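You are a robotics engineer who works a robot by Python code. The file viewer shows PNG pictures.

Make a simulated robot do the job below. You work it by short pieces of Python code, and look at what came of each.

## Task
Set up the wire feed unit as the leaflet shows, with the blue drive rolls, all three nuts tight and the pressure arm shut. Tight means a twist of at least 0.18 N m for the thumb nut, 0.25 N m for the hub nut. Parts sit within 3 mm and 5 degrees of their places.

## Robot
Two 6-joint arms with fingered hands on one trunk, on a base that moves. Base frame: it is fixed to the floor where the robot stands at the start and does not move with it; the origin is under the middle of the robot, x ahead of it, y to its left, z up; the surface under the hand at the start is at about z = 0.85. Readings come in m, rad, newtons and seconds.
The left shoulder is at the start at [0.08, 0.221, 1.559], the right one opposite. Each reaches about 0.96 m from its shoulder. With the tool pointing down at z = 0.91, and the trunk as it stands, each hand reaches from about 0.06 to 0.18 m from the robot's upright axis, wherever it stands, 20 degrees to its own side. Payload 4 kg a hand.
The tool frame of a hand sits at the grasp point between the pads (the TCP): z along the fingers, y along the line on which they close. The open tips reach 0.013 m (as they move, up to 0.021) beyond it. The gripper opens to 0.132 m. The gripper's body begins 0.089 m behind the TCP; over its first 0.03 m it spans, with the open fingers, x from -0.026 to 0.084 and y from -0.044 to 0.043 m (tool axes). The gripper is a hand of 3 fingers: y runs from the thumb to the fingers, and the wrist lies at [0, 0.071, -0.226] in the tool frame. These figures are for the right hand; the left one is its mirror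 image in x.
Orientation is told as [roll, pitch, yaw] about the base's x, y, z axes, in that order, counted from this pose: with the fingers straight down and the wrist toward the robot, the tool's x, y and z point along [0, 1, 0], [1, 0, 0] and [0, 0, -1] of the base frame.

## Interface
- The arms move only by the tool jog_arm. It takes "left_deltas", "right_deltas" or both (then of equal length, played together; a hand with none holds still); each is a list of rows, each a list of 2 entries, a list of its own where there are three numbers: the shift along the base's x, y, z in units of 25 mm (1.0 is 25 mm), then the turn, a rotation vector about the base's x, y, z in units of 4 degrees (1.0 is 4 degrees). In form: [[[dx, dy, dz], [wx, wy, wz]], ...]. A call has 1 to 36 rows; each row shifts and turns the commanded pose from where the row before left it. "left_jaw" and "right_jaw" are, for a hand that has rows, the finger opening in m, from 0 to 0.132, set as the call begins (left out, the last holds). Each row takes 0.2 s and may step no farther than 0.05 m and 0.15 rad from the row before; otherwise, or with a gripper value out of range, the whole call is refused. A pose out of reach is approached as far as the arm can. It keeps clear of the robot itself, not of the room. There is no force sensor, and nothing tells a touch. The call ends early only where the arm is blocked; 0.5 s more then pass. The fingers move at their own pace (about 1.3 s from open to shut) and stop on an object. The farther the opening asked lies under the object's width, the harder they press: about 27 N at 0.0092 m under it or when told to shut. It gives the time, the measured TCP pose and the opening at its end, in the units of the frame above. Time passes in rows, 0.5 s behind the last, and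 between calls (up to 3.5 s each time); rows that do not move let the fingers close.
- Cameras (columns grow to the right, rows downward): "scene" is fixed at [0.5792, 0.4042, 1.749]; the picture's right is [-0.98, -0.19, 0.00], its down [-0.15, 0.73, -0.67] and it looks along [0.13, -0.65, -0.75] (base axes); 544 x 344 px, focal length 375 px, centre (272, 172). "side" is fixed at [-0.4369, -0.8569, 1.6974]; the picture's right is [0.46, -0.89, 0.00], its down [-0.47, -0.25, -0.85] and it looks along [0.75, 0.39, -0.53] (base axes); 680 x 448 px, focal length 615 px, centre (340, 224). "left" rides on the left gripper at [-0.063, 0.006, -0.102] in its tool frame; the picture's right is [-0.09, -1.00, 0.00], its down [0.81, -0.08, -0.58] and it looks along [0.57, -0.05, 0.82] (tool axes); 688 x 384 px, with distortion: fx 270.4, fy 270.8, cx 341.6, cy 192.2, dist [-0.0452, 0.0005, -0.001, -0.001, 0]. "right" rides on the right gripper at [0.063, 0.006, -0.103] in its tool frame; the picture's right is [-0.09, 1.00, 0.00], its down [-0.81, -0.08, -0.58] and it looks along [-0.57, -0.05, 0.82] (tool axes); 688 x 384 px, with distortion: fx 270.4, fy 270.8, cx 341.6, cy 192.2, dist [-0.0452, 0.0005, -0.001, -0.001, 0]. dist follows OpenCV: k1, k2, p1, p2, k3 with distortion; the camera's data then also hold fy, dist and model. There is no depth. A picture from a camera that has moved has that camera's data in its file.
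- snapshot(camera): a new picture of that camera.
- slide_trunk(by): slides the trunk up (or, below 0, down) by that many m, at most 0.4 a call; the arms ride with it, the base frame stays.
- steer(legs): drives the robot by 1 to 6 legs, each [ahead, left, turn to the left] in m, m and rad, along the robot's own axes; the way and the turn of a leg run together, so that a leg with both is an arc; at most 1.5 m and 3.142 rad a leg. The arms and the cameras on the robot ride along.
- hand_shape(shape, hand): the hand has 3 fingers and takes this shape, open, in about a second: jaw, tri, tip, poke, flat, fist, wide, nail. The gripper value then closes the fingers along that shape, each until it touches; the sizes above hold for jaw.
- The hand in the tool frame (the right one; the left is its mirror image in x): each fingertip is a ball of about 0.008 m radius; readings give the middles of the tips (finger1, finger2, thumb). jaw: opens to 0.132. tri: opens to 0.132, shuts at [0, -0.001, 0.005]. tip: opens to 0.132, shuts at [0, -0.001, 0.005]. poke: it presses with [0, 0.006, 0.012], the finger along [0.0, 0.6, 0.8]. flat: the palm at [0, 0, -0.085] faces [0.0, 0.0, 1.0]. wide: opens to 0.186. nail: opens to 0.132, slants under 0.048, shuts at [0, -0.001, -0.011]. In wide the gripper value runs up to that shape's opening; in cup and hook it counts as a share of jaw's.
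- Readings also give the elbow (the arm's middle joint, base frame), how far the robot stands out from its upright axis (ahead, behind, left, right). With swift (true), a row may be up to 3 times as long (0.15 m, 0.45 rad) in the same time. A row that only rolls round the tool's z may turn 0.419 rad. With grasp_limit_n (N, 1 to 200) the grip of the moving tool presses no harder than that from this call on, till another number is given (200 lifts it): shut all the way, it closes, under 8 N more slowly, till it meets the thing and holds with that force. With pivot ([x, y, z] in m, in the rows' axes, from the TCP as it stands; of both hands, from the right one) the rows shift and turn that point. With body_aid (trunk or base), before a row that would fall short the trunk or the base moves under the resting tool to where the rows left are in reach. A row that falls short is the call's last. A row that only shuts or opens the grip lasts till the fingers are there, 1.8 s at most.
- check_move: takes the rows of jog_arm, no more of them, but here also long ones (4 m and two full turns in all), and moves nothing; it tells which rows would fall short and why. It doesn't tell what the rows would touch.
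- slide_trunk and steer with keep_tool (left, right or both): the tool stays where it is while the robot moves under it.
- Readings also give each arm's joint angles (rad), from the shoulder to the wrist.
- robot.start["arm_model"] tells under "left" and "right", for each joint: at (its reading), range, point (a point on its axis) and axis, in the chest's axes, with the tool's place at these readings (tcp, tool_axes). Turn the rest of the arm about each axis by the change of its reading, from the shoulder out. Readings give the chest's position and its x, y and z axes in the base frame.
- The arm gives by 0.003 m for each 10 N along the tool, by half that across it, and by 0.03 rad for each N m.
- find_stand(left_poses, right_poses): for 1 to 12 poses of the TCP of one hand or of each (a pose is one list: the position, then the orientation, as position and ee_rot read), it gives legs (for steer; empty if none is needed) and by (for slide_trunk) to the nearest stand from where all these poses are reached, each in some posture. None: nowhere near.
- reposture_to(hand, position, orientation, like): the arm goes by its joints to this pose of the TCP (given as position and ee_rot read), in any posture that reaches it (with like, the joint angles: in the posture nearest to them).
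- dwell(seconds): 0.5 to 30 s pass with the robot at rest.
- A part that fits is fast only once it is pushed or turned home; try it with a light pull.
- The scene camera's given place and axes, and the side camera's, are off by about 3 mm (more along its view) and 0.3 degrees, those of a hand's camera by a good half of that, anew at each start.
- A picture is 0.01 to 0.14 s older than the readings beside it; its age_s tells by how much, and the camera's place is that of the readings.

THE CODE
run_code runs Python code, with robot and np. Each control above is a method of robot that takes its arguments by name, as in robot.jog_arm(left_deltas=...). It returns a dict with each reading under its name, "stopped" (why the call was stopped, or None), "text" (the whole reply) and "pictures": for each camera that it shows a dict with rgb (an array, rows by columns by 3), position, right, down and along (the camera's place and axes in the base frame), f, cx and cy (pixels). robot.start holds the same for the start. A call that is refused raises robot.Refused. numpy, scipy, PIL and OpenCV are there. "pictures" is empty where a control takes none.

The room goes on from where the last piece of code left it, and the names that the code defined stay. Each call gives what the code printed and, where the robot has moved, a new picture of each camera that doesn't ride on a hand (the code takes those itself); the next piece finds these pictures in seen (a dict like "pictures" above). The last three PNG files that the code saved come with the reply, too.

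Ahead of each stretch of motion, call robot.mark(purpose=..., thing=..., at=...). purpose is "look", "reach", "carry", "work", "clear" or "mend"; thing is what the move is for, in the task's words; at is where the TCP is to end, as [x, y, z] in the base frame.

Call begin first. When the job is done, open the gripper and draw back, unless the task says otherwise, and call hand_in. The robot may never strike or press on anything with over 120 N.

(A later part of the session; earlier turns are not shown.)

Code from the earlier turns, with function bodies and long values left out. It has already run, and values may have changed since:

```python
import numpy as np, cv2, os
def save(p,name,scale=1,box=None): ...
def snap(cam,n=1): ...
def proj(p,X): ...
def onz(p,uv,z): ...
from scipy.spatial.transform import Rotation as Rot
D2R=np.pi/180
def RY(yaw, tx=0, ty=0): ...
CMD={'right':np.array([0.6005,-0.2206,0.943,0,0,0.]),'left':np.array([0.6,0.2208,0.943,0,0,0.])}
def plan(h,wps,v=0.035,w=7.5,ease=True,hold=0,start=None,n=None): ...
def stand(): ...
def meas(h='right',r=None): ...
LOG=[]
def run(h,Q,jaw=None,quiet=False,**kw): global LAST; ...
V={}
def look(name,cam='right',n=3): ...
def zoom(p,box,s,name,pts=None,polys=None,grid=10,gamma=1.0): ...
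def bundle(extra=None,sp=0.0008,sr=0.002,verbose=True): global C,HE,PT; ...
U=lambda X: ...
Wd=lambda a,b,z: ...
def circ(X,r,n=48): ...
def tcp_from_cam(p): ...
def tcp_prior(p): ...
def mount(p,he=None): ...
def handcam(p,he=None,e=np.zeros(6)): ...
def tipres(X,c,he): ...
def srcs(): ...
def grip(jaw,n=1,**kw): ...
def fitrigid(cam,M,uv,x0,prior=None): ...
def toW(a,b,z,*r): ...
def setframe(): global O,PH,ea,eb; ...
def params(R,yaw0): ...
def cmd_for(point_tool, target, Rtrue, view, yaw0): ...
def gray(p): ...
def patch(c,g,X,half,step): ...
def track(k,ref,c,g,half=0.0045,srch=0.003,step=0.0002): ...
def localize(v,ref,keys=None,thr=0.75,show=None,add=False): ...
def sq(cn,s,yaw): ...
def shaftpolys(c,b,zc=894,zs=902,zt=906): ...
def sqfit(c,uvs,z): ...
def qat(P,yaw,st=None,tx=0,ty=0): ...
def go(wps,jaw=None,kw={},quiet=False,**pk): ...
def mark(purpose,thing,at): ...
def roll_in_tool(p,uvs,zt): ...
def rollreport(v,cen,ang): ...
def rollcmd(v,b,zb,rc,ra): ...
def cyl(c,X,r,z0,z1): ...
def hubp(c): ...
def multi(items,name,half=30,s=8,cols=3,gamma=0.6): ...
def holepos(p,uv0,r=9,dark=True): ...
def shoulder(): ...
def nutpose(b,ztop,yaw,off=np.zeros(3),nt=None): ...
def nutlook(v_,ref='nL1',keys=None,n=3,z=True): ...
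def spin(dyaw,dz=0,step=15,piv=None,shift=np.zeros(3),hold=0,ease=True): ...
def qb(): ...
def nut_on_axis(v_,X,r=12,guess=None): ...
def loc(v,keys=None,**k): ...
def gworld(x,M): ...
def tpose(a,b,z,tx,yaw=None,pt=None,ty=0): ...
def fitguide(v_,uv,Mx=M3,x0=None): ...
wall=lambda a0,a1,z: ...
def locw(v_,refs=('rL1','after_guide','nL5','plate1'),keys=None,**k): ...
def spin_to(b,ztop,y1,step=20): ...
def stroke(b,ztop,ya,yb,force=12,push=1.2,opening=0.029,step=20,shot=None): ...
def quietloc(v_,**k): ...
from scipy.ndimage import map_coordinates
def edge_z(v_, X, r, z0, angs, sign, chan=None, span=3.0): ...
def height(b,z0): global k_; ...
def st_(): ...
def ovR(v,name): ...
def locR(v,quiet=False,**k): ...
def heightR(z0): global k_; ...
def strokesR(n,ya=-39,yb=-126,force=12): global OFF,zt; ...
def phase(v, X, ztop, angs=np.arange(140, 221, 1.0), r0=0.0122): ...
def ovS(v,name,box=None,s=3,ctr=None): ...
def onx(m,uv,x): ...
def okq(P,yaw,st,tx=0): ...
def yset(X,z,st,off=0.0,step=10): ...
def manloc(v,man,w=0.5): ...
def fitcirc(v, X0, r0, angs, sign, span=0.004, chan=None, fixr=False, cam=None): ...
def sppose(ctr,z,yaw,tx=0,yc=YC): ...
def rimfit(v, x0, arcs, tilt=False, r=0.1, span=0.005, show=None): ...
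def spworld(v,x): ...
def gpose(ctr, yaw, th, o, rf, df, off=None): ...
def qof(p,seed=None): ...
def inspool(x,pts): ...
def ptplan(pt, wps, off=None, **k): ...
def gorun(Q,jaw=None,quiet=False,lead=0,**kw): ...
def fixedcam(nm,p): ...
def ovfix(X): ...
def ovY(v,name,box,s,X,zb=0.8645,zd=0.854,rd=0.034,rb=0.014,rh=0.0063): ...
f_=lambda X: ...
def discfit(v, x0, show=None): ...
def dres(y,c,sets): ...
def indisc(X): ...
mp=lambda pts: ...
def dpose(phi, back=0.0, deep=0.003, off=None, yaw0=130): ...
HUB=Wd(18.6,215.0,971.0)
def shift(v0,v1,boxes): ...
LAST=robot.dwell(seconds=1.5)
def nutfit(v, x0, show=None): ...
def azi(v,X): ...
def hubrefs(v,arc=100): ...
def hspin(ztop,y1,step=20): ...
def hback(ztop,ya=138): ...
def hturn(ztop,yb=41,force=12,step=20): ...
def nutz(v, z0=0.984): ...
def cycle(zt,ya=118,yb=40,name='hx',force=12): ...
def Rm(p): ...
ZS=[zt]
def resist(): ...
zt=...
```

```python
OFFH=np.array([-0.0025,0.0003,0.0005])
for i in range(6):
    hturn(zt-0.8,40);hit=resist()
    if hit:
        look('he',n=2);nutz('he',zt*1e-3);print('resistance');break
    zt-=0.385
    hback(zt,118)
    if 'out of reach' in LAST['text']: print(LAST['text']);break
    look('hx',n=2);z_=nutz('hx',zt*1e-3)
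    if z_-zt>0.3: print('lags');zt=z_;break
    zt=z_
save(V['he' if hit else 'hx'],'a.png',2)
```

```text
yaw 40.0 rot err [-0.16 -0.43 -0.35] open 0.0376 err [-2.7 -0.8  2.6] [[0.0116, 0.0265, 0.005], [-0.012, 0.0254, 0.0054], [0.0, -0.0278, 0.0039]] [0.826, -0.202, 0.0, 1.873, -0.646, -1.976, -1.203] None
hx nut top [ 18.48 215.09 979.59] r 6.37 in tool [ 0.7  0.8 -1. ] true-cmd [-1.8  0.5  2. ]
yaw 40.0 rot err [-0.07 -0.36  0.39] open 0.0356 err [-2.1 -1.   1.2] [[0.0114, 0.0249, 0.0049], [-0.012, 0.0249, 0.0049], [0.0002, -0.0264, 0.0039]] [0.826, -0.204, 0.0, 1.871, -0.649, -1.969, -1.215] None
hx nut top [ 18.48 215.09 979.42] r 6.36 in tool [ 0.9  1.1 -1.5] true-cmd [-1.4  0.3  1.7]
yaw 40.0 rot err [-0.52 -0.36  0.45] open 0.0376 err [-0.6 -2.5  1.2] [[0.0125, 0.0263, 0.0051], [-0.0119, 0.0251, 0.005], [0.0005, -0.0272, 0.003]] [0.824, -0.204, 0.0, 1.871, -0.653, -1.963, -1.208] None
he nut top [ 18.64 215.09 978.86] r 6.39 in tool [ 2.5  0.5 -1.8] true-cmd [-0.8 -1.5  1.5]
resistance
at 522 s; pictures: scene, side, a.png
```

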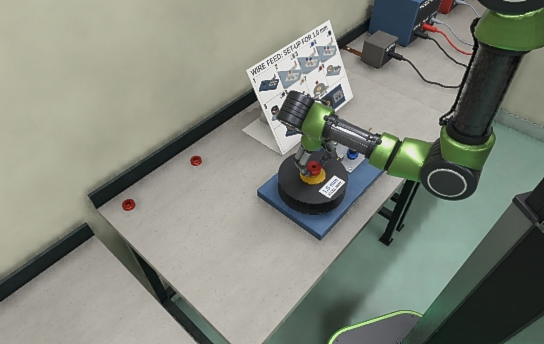

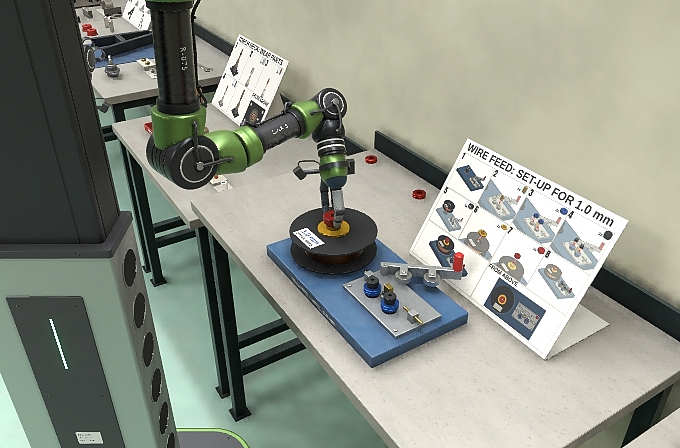

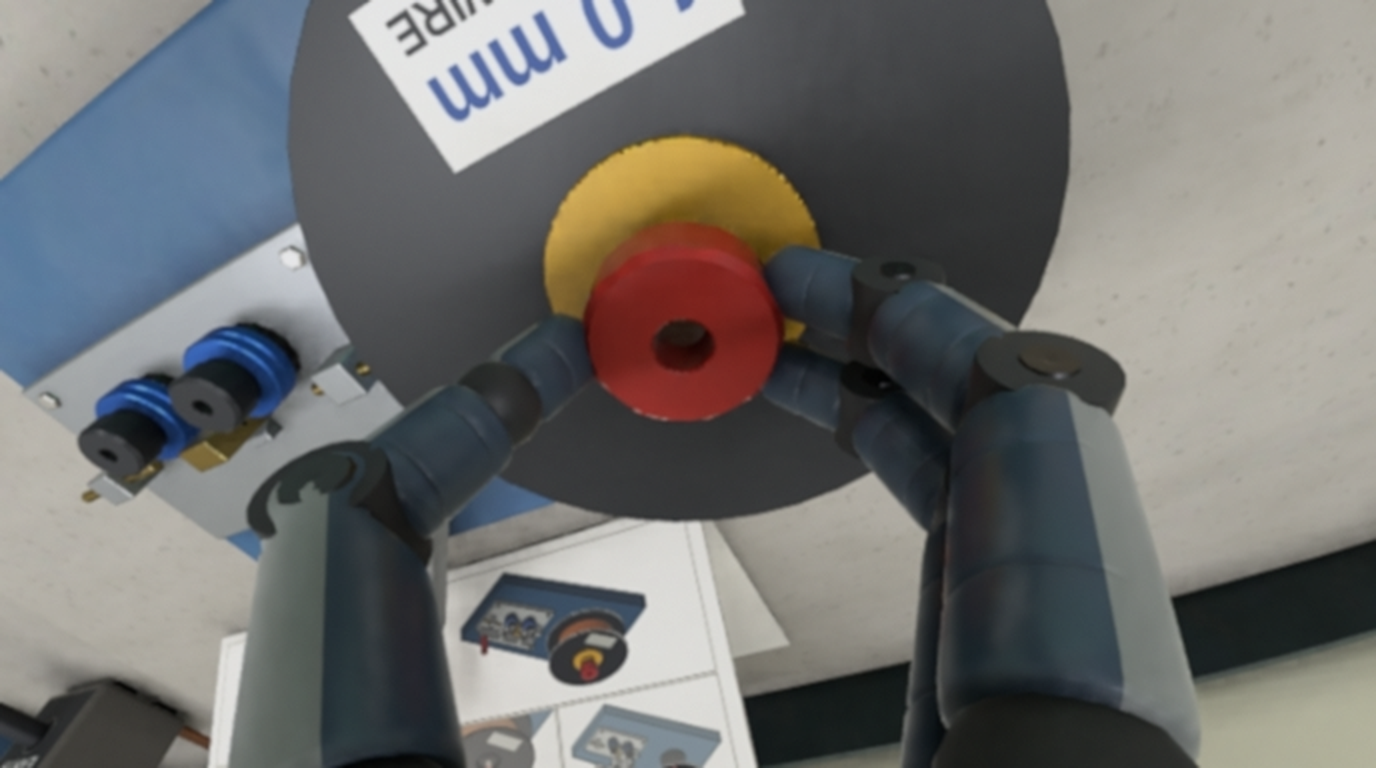

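```python
def phase(v,z,N=12,show=None):
    c=C[v];img=np.asarray(V[v]['rgb']).astype(float);g=img@np.array([1,-.5,-.5])-0.0;az=azi(v,HUB);X0=np.r_[HUB[:2],z*1e-3-0.0012]
    angs=az+np.arange(-62,62.1,1.5);rs=np.linspace(-0.003,0.003,121)+0.021;o=[]
    for t in np.radians(angs):
        uv=proj(c,X0+np.outer(rs,[np.cos(t),np.sin(t),0]));s=map_coordinates(img[...,0],[uv[:,1],uv[:,0]],order=3)-map_coordinates(img[...,2],[uv[:,1],uv[:,0]],order=3)
        dv=-np.gradient(s);w_=np.clip(dv-0.4*dv.max(),0,None);o.append((rs*w_).sum()/w_.sum())
    o=np.array(o)*1e3;t=np.radians(angs);res={}
    for n in (8,9,10,11,12,13,14,16):
        A=np.c_[np.ones_like(t),np.cos(t),np.sin(t),np.cos(n*t),np.sin(n*t)];k=np.linalg.lstsq(A,o,rcond=None)[0];res[n]=(np.hypot(k[3],k[4]),np.degrees(np.arctan2(k[4],k[3]))/n%(360/n))
    P,R=c['pose'];y=params(R,V[v]['cmd'][3])[0]
    print(v,'amp',{n:round(res[n][0],2) for n in res},'world phase %.1f'%res[N][1],'in tool %.1f'%((res[N][1]-y)%(360/N)),'yaw %.2f'%y);return res[N][1]
phase('hx',979.3);phase('he',978.9);phase('h6',986.4);phase('h7',985.9);phase('h8',986)
print(LAST['chest position'],LAST['robot x, y, heading'])
```

```text
hx amp {8: np.float64(0.19), 9: np.float64(0.18), 10: np.float64(0.11), 11: np.float64(0.0), 12: np.float64(0.08), 13: np.float64(0.09), 14: np.float64(0.04), 16: np.float64(0.05)} world phase 3.6 in tool 5.5 yaw 118.11
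he amp {8: np.float64(0.1), 9: np.float64(0.14), 10: np.float64(0.12), 11: np.float64(0.05), 12: np.float64(0.03), 13: np.float64(0.07), 14: np.float64(0.07), 16: np.float64(0.02)} world phase 3.0 in tool 22.6 yaw 40.45
h6 amp {8: np.float64(0.17), 9: np.float64(0.22), 10: np.float64(0.15), 11: np.float64(0.03), 12: np.float64(0.07), 13: np.float64(0.1), 14: np.float64(0.06), 16: np.float64(0.03)} world phase 9.3 in tool 22.4 yaw 136.95
h7 amp {8: np.float64(0.1), 9: np.float64(0.14), 10: np.float64(0.11), 11: np.float64(0.05), 12: np.float64(0.05), 13: np.float64(0.06), 14: np.float64(0.04), 16: np.float64(0.05)} world phase 8.0 in tool 25.9 yaw 42.17
h8 amp {8: np.float64(0.17), 9: np.float64(0.1), 10: np.float64(0.04), 11: np.float64(0.1), 12: np.float64(0.11), 13: np.float64(0.05), 14: np.float64(0.03), 16: np.float64(0.05)} world phase 29.4 in tool 29.7 yaw 119.77
[0.192, 0.0021, 1.5841] [0.1888, 0.0025, 0.479]
at 522 s; pictures: none, as the robot has not moved
```

```python
for N in (8,9):
    print('N',N)
    for v,z in (('h6',986.4),('h7',985.9),('h8',986),('h9',985.6),('hx',979.3),('he',978.9)):
        import io,contextlib
        b=io.StringIO()
        with contextlib.redirect_stdout(b): phase(v,z,N)
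        print(v,b.getvalue().split('}')[1].strip())
zoom(V['hx'],(280,105,410,225),8,'a.png');zoom(V['he'],(280,105,410,225),8,'b.png')
```

```text
N 8
h6 world phase 12.7 in tool 10.7 yaw 136.95
h7 world phase 9.3 in tool 12.1 yaw 42.17
h8 world phase 5.6 in tool 20.8 yaw 119.77
h9 world phase 20.3 in tool 25.1 yaw 40.16
hx world phase 17.7 in tool 34.5 yaw 118.11
he world phase 7.2 in tool 11.7 yaw 40.45
N 9
h6 world phase 16.7 in tool 39.7 yaw 136.95
h7 world phase 1.9 in tool 39.7 yaw 42.17
h8 world phase 6.7 in tool 6.9 yaw 119.77
h9 world phase 10.5 in tool 10.3 yaw 40.16
hx world phase 17.6 in tool 19.5 yaw 118.11
he world phase 39.5 in tool 39.1 yaw 40.45
at 522 s; pictures: a.png, b.png
```

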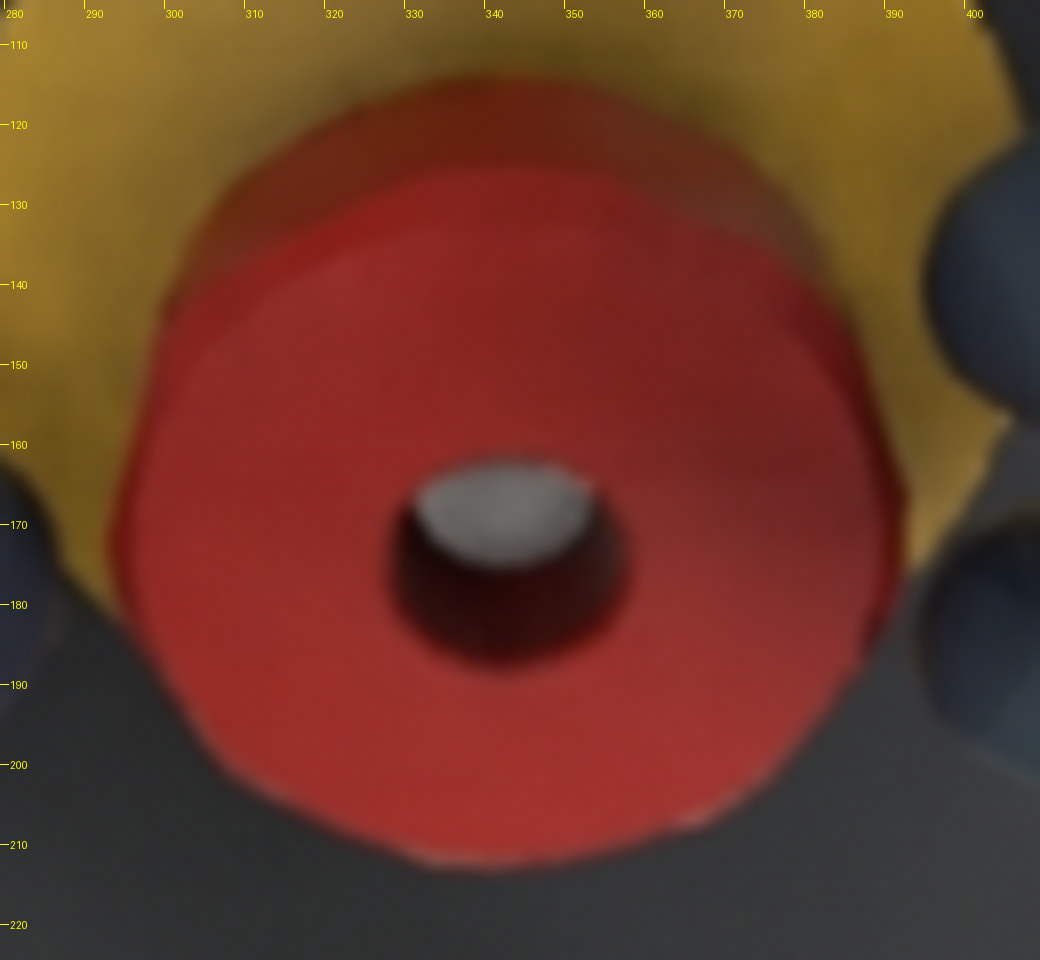

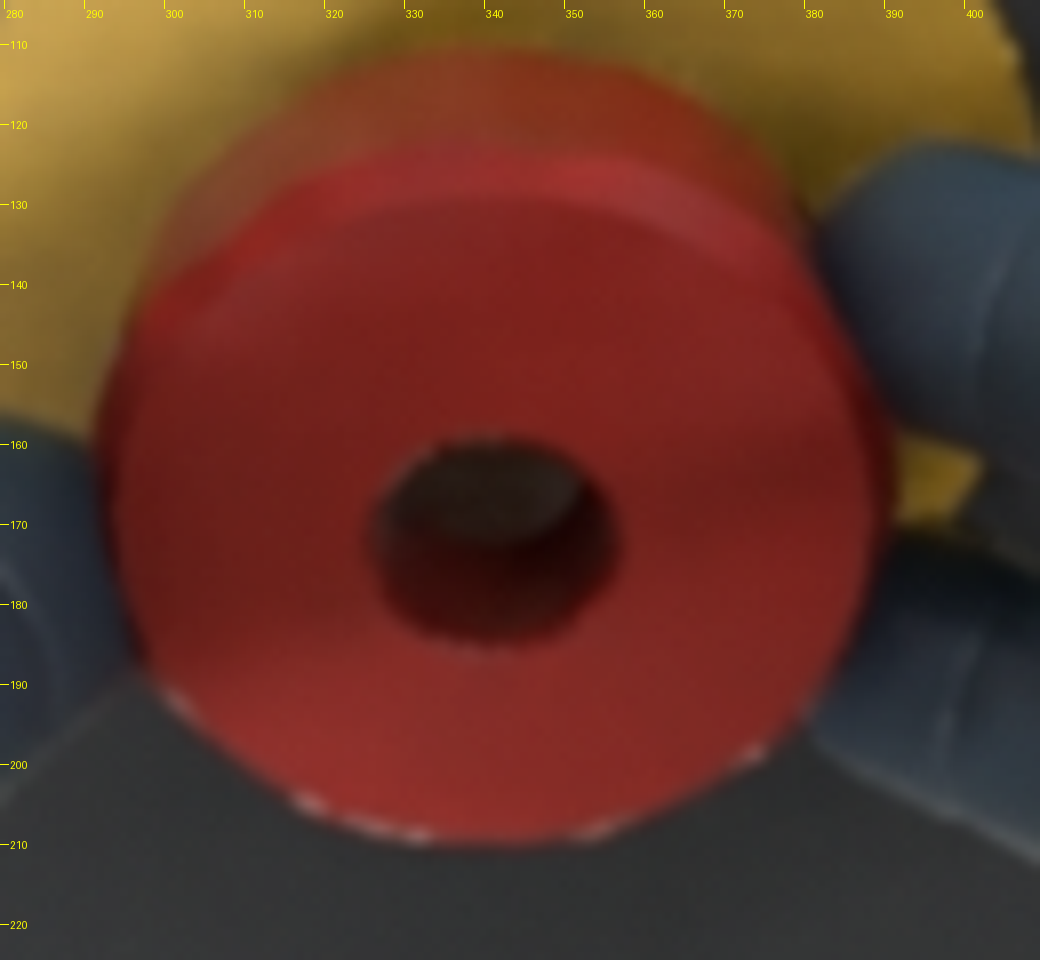

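```python
OFFH=np.array([-0.0016,0.0002,0.0017]);zt=978.9
hback(zt,118);look('t0',n=3);zt=nutz('t0',zt*1e-3);phase('t0',zt,8)
hturn(zt-0.3,76,force=200,step=10)
look('t1',n=3);z1=nutz('t1',zt*1e-3);phase('t1',z1,8);save(V['t1'],'a.png',2)
```

```text
t0 nut top [ 18.48 215.09 979.33] r 6.35 in tool [-0.6  0.4 -2.7] true-cmd [-2.2  0.1  1.9]
t0 amp {8: np.float64(0.23), 9: np.float64(0.2), 10: np.float64(0.11), 11: np.float64(0.03), 12: np.float64(0.08), 13: np.float64(0.06), 14: np.float64(0.02), 16: np.float64(0.04)} world phase 1.5 in tool 18.4 yaw 118.08
yaw 76.0 rot err [ 0.18 -0.46  0.66] open 0.0361 err [-2.4 -2.   1.4] [[0.0124, 0.0239, 0.0049], [-0.0121, 0.0252, 0.0051], [-0.0005, -0.0257, 0.0035]] [0.798, -0.321, 0.0, 1.962, -0.688, -1.566, -1.674] None
t1 nut top [ 18.58 215.09 978.92] r 6.29 in tool [-0.9  1.  -3.2] true-cmd [-2.5  0.   0.8]
t1 amp {8: np.float64(0.21), 9: np.float64(0.17), 10: np.float64(0.07), 11: np.float64(0.05), 12: np.float64(0.12), 13: np.float64(0.11), 14: np.float64(0.06), 16: np.float64(0.05)} world phase 8.3 in tool 21.6 yaw 76.68
at 527 s; pictures: scene, side, a.png
```

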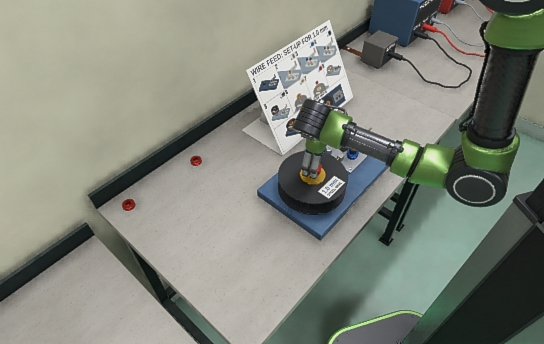

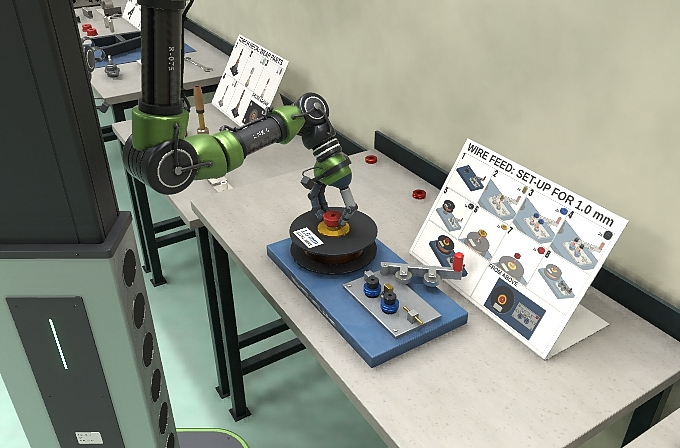

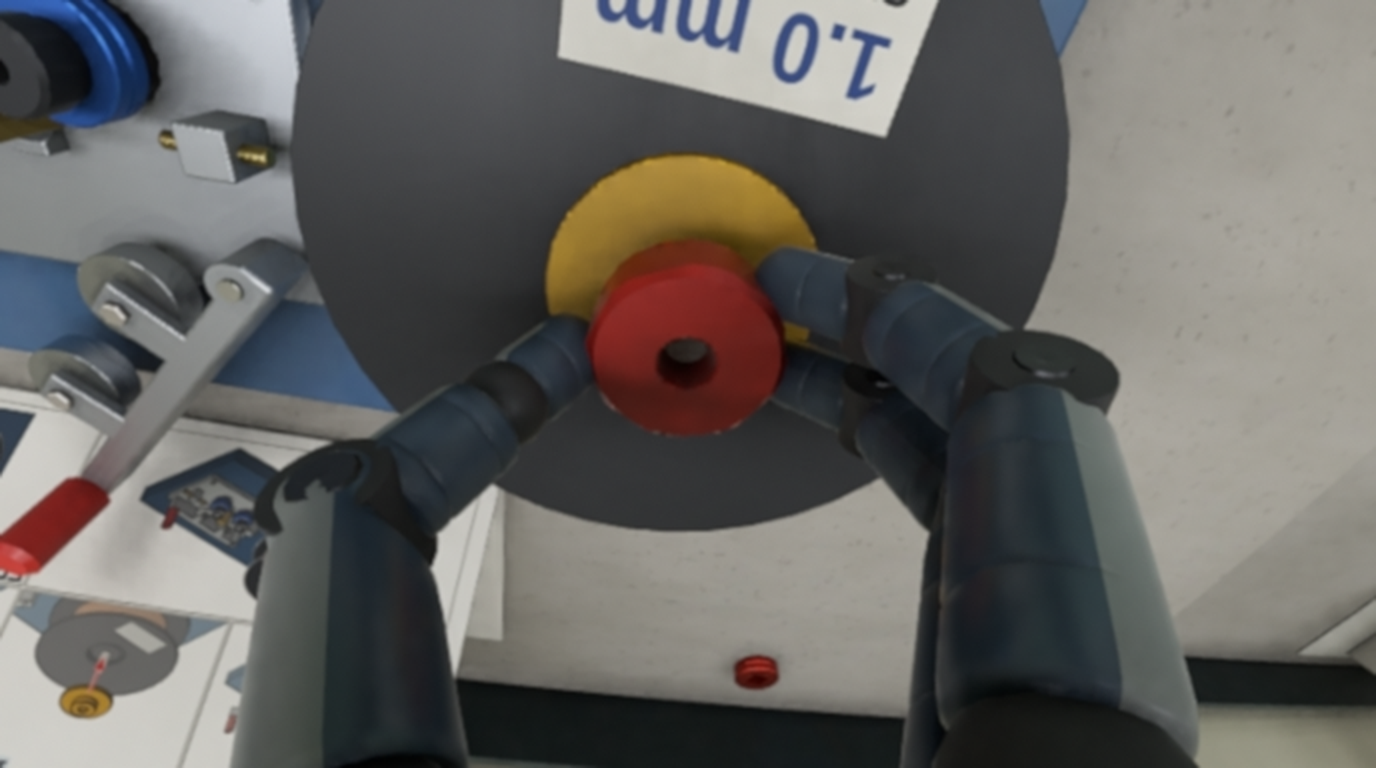

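```python
Q=hspin(zt-0.4,54,8);run('right',Q,quiet=True);st_()
look('t2',n=3);z2=nutz('t2',zt*1e-3);phase('t2',z2,8)
def topview(v,z,name=None,half=0.027,n=540):
    s=np.linspace(-half,half,n);xx,yy=np.meshgrid(s,-s);Y=np.c_[HUB[0]+xx.ravel(),HUB[1]+yy.ravel(),np.full(n*n,z*1e-3)];uv=proj(C[v],Y);img=np.asarray(V[v]['rgb']).astype(float)
    return np.clip(np.stack([map_coordinates(img[...,k],[uv[:,1],uv[:,0]],order=3) for k in range(3)],-1).reshape(n,n,3)*1.3,0,255).astype(np.uint8)
from PIL import Image
Image.fromarray(np.vstack([np.hstack([topview(v,977.6) for v in ('hx','he','t0')]),np.hstack([topview(v,977.6) for v in ('t1','t2','t2')])])).save('a.png')
```

```text
yaw 54.0 rot err [-0.02 -0.13  1.29] open 0.0361 err [-2.6 -1.6  1.7] [[0.0124, 0.0239, 0.0049], [-0.0121, 0.0252, 0.0051], [-0.0005, -0.0257, 0.0035]] [0.803, -0.25, 0.0, 1.906, -0.688, -1.813, -1.398] None
t2 nut top [ 18.65 215.32 978.91] r 6.35 in tool [-1.   1.3 -3. ] true-cmd [-2.7  0.3  1.2]
t2 amp {8: np.float64(0.17), 9: np.float64(0.13), 10: np.float64(0.06), 11: np.float64(0.05), 12: np.float64(0.06), 13: np.float64(0.04), 14: np.float64(0.02), 16: np.float64(0.05)} world phase 33.2 in tool 23.0 yaw 55.16
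at 529 s; pictures: scene, side, a.png
```

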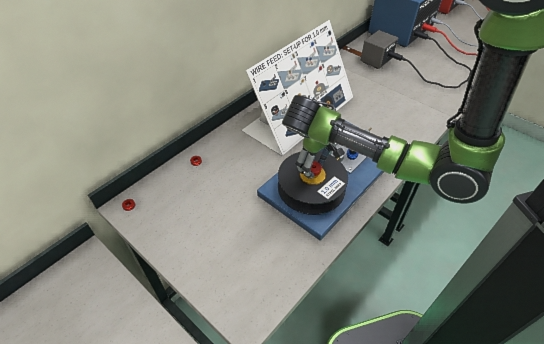

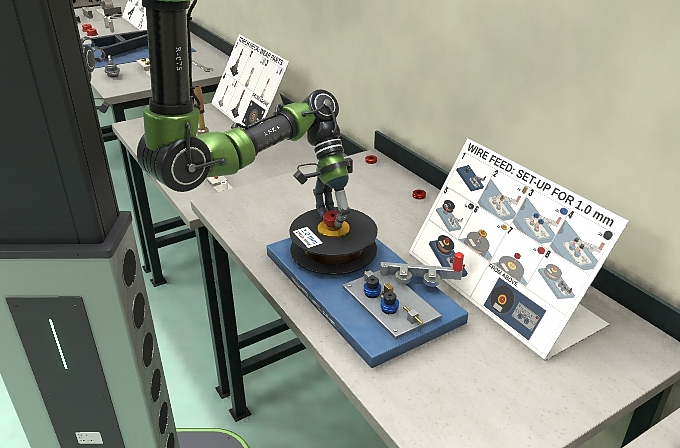

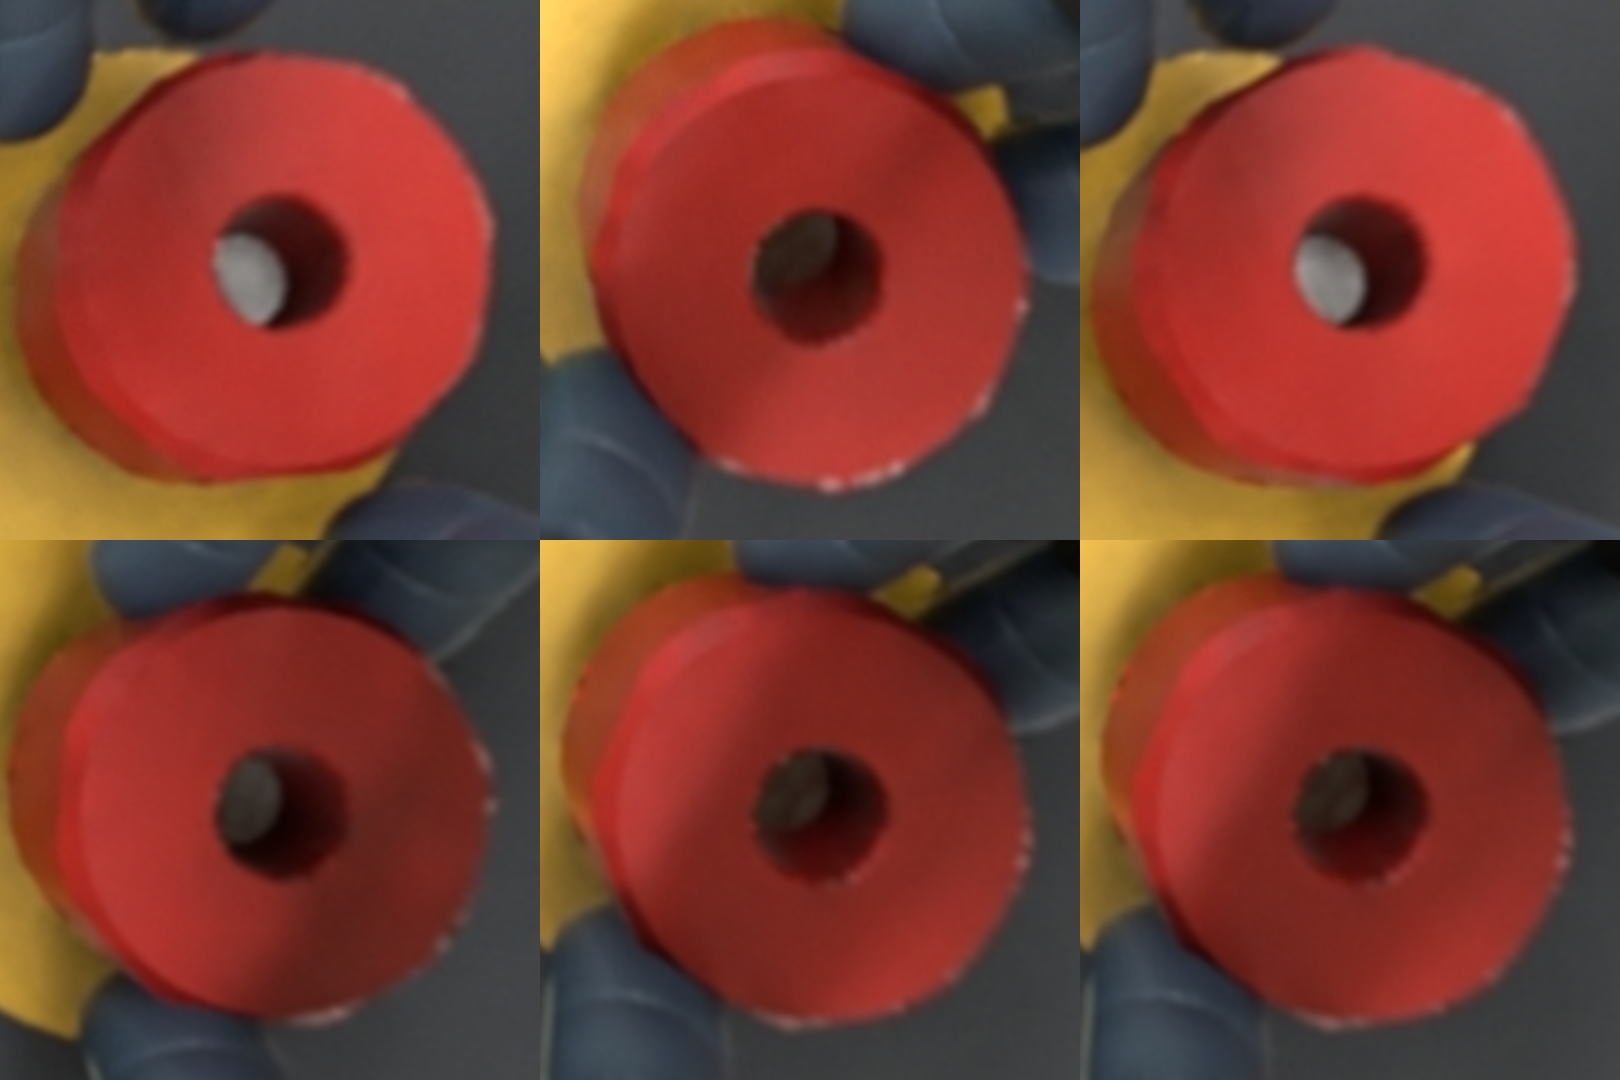

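```python
PIV=Wd(60.6,70.7,917);KN=Wd(181,-25,953);rad=np.linalg.norm((KN-PIV)[:2]);print(rad)
def arcpt(th,z,r_=None): return Wd(60.6+(r_ or rad)*1e3*np.cos(th*D2R),70.7+(r_ or rad)*1e3*np.sin(th*D2R),z)
for th in (-38.5,-65,-90,-93):
    print(th,yset(arcpt(th,943),0.943,stand(),step=5),yset(arcpt(th,943),0.985,stand(),step=5))
    for y in (30,45,60):
        print('   ',y+th+38.5,qof(np.r_[arcpt(th,943),y+th+38.5,0,0])[0].round(2))
s=snap('side',4);zoom(s,(340,240,480,350),9,'a.png');zoom(s,(455,255,590,355),9,'b.png',gamma=1.0)
print([k for k in V][:200])
```

```text
0.1538006827032963
-38.5 [[-210, 115]] [[-210, -110], [-5, 110]]
    30.0 [ 1.38  0.39  0.    1.05 -0.69 -1.56 -1.38]
    45.0 [ 1.38  0.33  0.    1.14 -0.71 -1.42 -1.6 ]
    60.0 [ 1.39  0.27  0.    1.22 -0.68 -1.26 -1.83]
-65 [[-210, -100], [-35, 105]] [[-210, -125], [-10, 105]]
    3.5 [ 1.53  0.39  0.    1.05 -0.63 -1.76 -1.13]
    18.5 [ 1.52  0.33  0.    1.14 -0.68 -1.63 -1.34]
    33.5 [ 1.51  0.27  0.    1.22 -0.7  -1.48 -1.56]
-90 [[-25, 100]] [[-10, 100]]
    -21.5 [ 1.66  0.32  0.    1.16 -0.53 -1.95 -0.88]
    -6.5 [ 1.64  0.27  0.    1.22 -0.62 -1.84 -1.1 ]
    8.5 [ 1.62  0.22  0.    1.29 -0.68 -1.71 -1.32]
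-93 [[-25, 100]] [[-10, 95]]
    -24.5 [ 1.67  0.3   0.    1.18 -0.51 -1.97 -0.85]
    -9.5 [ 1.65  0.26  0.    1.24 -0.61 -1.86 -1.07]
    5.5 [ 1.63  0.21  0.    1.31 -0.67 -1.73 -1.29]
['plate1', 'start', 'scene', 'side', 'standA', 'guide0', 'guide1', 'guide2', 'guide3', 'guide4', 'guide5', 'pock1', 'pock2', 'pock3', 'pock4', 'after_guide', 'b2a', 'b2b', 'b2c', 'rL1', 'rL2', 'rL3', 'rL4', 'rL5', 'b1a', 'b1b', 'b1c', 'rR1', 'rR2', 'rR3', 'rolls', 'n1a', 'n1b', 'n1c', 'leaf1', 'leaf2', 'nL1', 'nL2', 'nL3', 'nL4', 'nL5', 'nL6', 'm1', 'm2', 'm3', 'm4', 'm5', 'm6', 'm7', 'm8', 'w0', 'ws0', 'w1', 'ws1', 'w2', 'w3', 'w4', 'w5', 'w6', 'ws', 'w7', 'w8', 'w9', 'w10', 'w11', 'w12', 'w13', 'w14', 'w15', 'w16', 'w17', 'f0', 'f1', 'f2', 'f3', 'n2a', 'n2b', 'n2c', 'n2d', 'nR1', 'nR2', 'nR3', 'nR4', 'nR5', 'w18', 'w19', 'w20', 'w21', 'w22', 'w23', 'w24', 'w25', 'w26', 'w27', 'w28', 'w29', 'w30', 'w31', 'w32', 'w33', 'w34', 'w35', 'g0', 'g1', 'g2', 'nuts', 'sp0', 'sp1', 'sp2', 'sp3', 'sp4', 'sp5', 'sp6', 'sp7', 'sp8', 'sp9', 'sp10', 'sp11', 'sp12', 'sp13', 'sp14', 'sp15', 'sp16', 'sp17', 'y1', 'y2', 'y3', 'y4', 'y5', 'y6', 'y7', 'y8', 'y9', 'y10', 'y11', 'y12', 'y13', 'y14', 'y15', 'y16', 'y17', 'y18', 'y19', 'y20', 'y21', 'y22', 'y23', 'y24', 'y25', 'y26', 'h0', 'h1', 'h2', 'h3', 'h4', 'h5', 'h6', 'h7', 'h8', 'h9', 'hx', 'he', 't0', 't1', 't2']
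at 529 s; pictures: a.png, b.png
```

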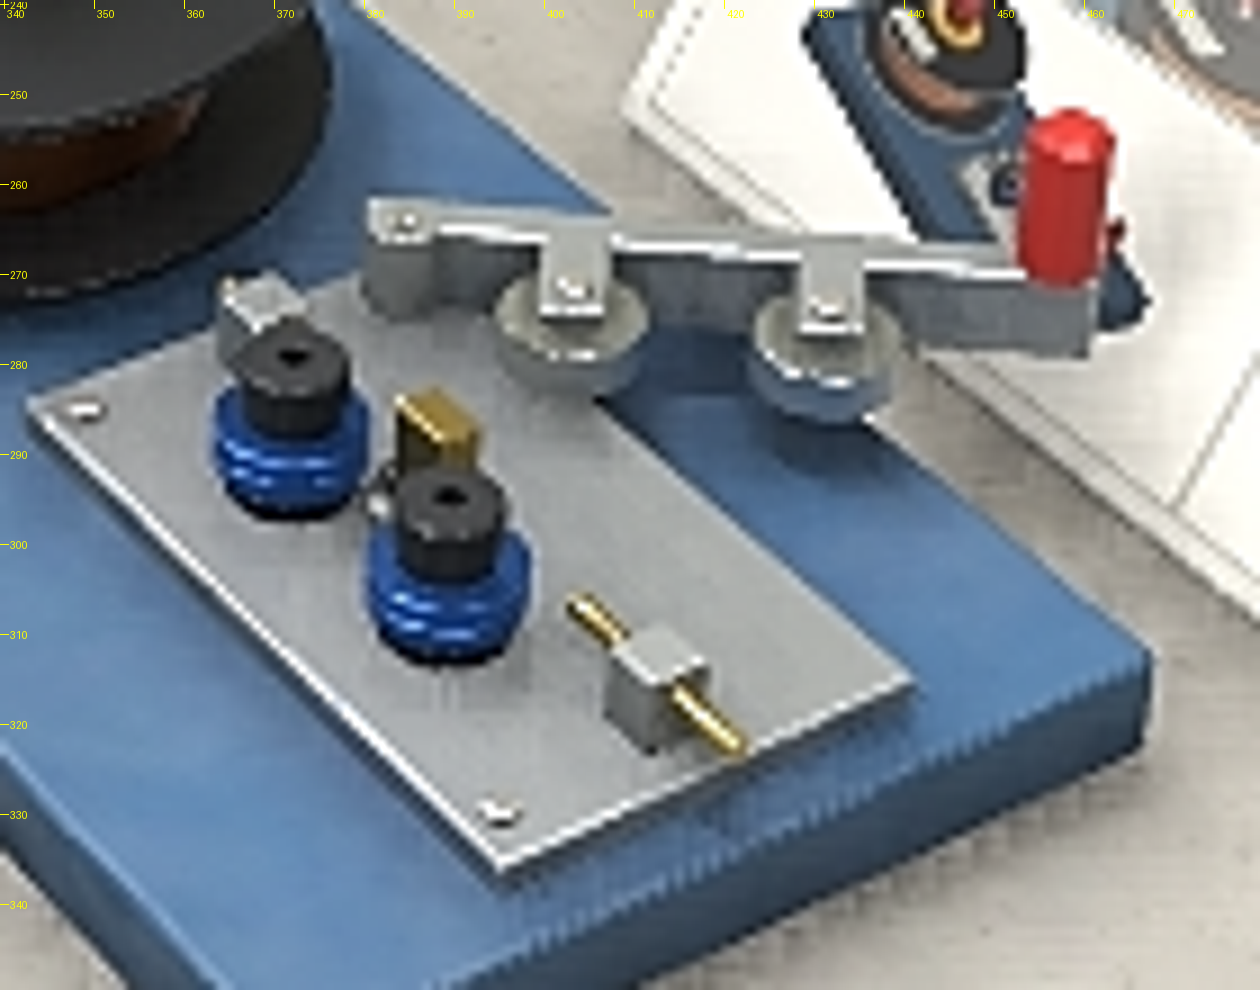

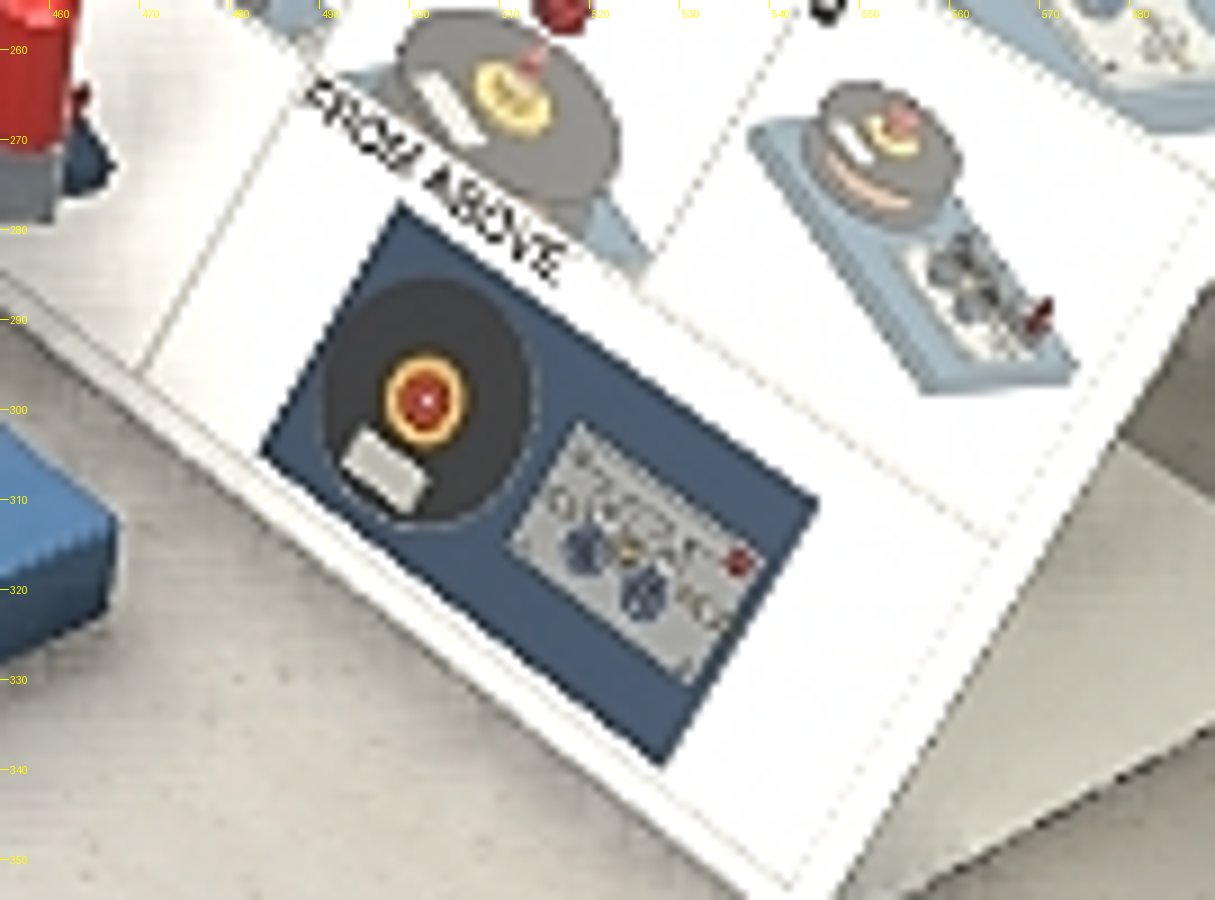

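```python
c=CMD['right'].copy()
mark('clear','hub nut',[c[0],c[1],1.005])
Q=plan('right',[np.r_[c[:2],1.003,c[3:]]],v=0.014,ease=False)
gorun(Q,jaw=0.052,lead=1,quiet=True)
look('t3',n=3);nutz('t3',0.979);phase('t3',978.9,8)
OFF=np.array([-0.002,0.0005,0.0008])
mark('reach','pressure arm',np.r_[KN[:2],0.943])
tgt=np.r_[KN[:2]-OFF[:2],0.978,45,0,0];d=tgt[:2]-c[:2]
go([np.r_[c[:2]+0.3*d,1.012,52,0,0],np.r_[c[:2]+0.85*d,1.0,46,0,0],tgt],v=0.035,jaw=0.042)
look('k0',n=3);save(V['t3'],'a.png',2);save(V['k0'],'b.png',2)
```

```text
t3 nut top [ 18.64 215.25 978.49] r 6.39 in tool [-1.5  1.5 25.4] true-cmd [-3.3  0.6  0.9]
t3 amp {8: np.float64(0.36), 9: np.float64(0.28), 10: np.float64(0.14), 11: np.float64(0.1), 12: np.float64(0.13), 13: np.float64(0.06), 14: np.float64(0.02), 16: np.float64(0.02)} world phase 31.2 in tool 22.2 yaw 54.01
t 533.6 stopped None | cmd [ 0.6196 -0.5938  0.978  45.      0.      0.    ] 
  err mm [-2.8  1.8  0.1] deg [-0.28 -0.2   0.03] open 0.0409 chest [0.1915, 0.0021, 1.5845] 
  q [1.389, 0.302, 0.0, 1.29, -0.691, -1.503, -1.674] tips [[0.0117, 0.028, 0.0062], [-0.0123, 0.0281, 0.005], [-0.0009, -0.03, 0.0051]]
at 534 s; pictures: scene, side, a.png, b.png
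```

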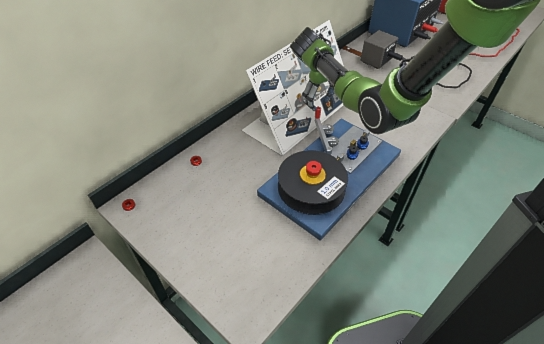

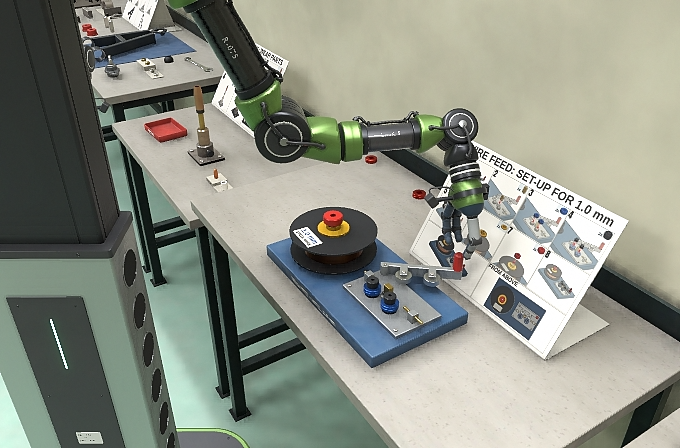

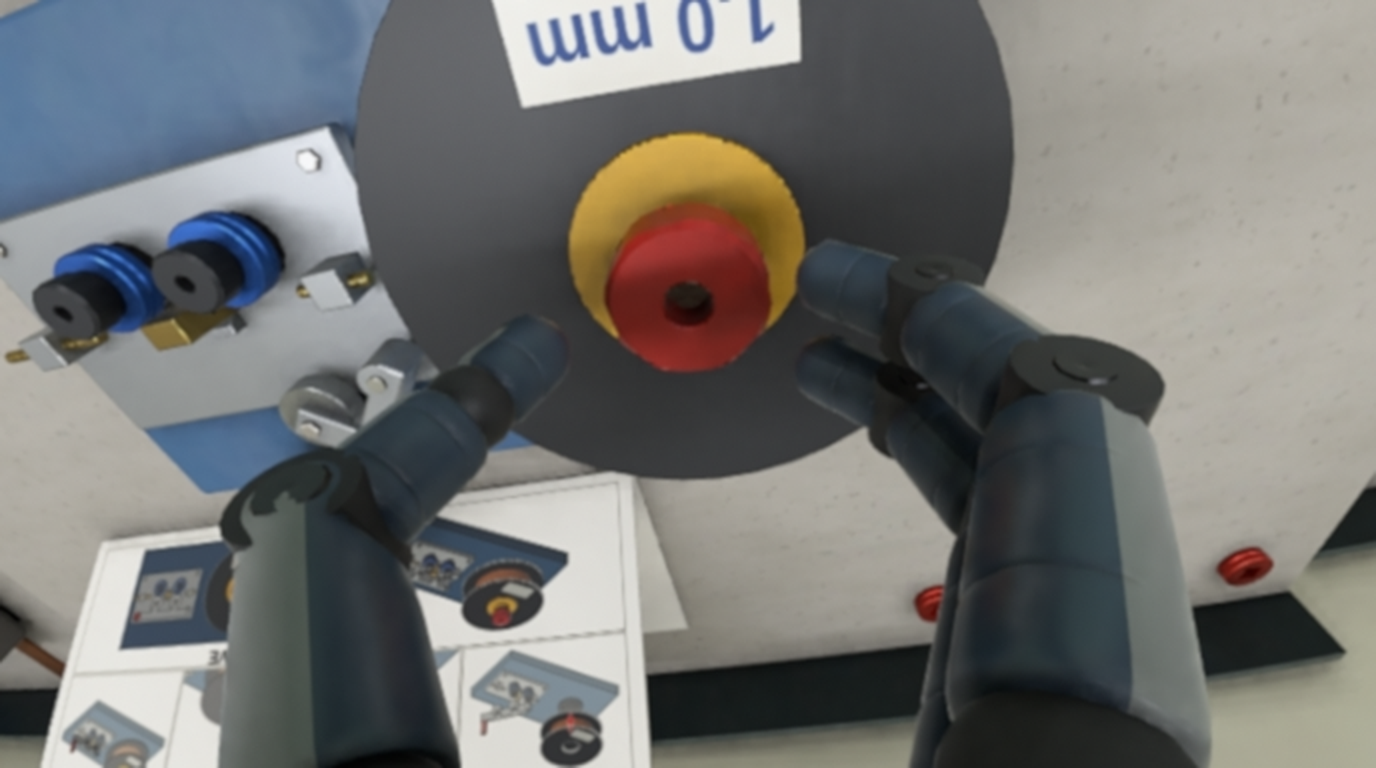

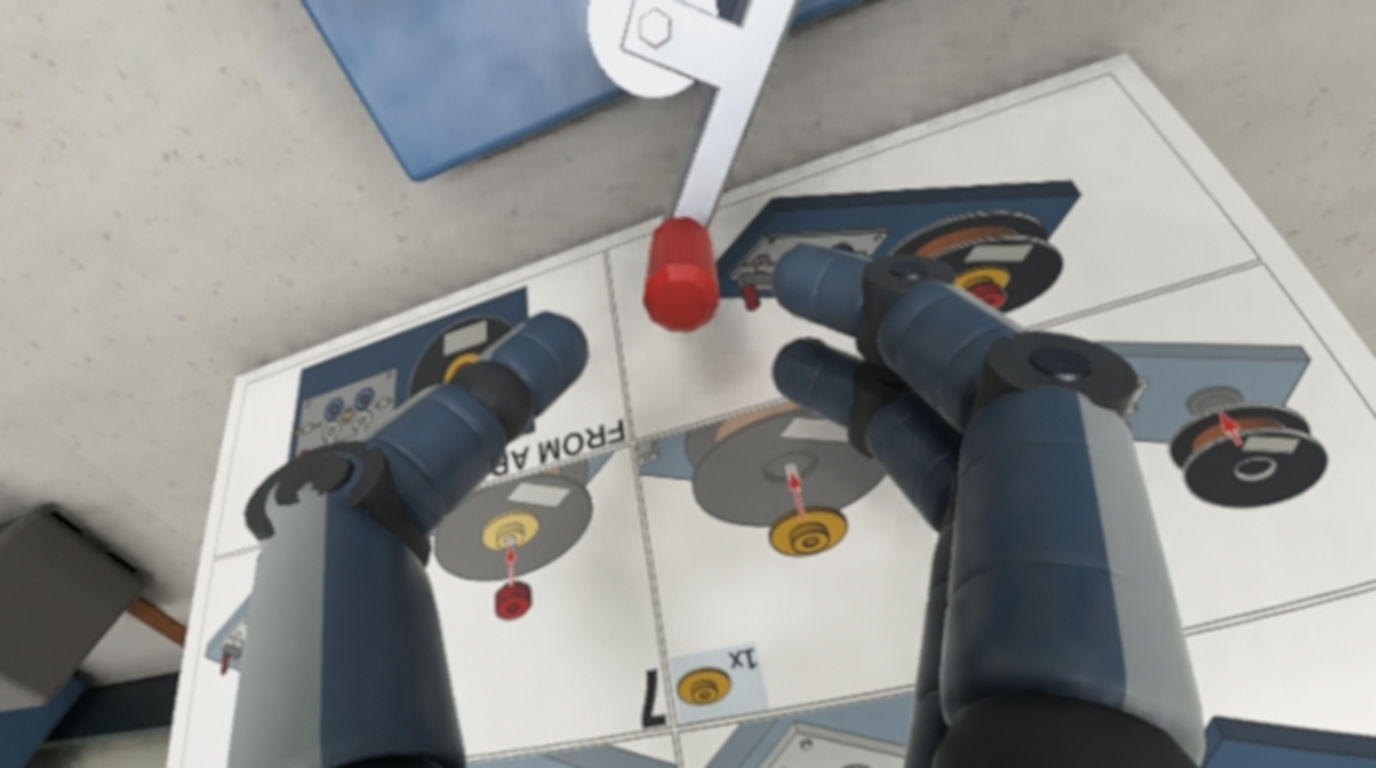

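```python
C['k0']=handcam(V['k0']);c=C['k0']
zoom(V['k0'],(310,95,375,175),13,'a.png',polys=[proj(c,circ(KN-[0,0,0.0015],0.009)),proj(c,circ(KN-[0,0,0.036],0.009)),proj(c,circ(KN,0.0075))])
for v,uv in (('t1',(115,144.5)),('t3',(188.5,192))):
    print(v,U(onz(C[v],uv,0.917)),proj(C[v],PIV))
print('idler2',U(onz(c,(327.5,13.5),0.919)))
zoom(V['t1'],(20,110,160,215),8,'b.png',pts=[proj(C['t1'],PIV)])
az=azi('k0',KN)
Xk,rk,n,e=fitcirc('k0',KN-[0,0,0.0015],0.009,az+np.arange(-85,86,6),-1,span=0.003,chan=(1,-.5,-.5));print(U(Xk),rk,n,e)
P,R=c['pose'];print('tool',(R.T@(Xk-P)*1e3).round(1),'true-cmd',((P-CMD['right'][:3])*1e3).round(1))
```

```text
t1 [ 59.6941  70.9641 917.    ] [114.9513 145.6605]
t3 [ 61.3272  71.2294 917.    ] [187.5273 191.4195]
idler2 [123.0054 -10.6966 919.    ]
[180.2509 -24.8008 951.5   ] 0.009696056403851874 29 0.09254402305964096
tool [ 0.  -0.2 26.4] true-cmd [-2.5  1.3 -0.1]
at 534 s; pictures: a.png, b.png
```

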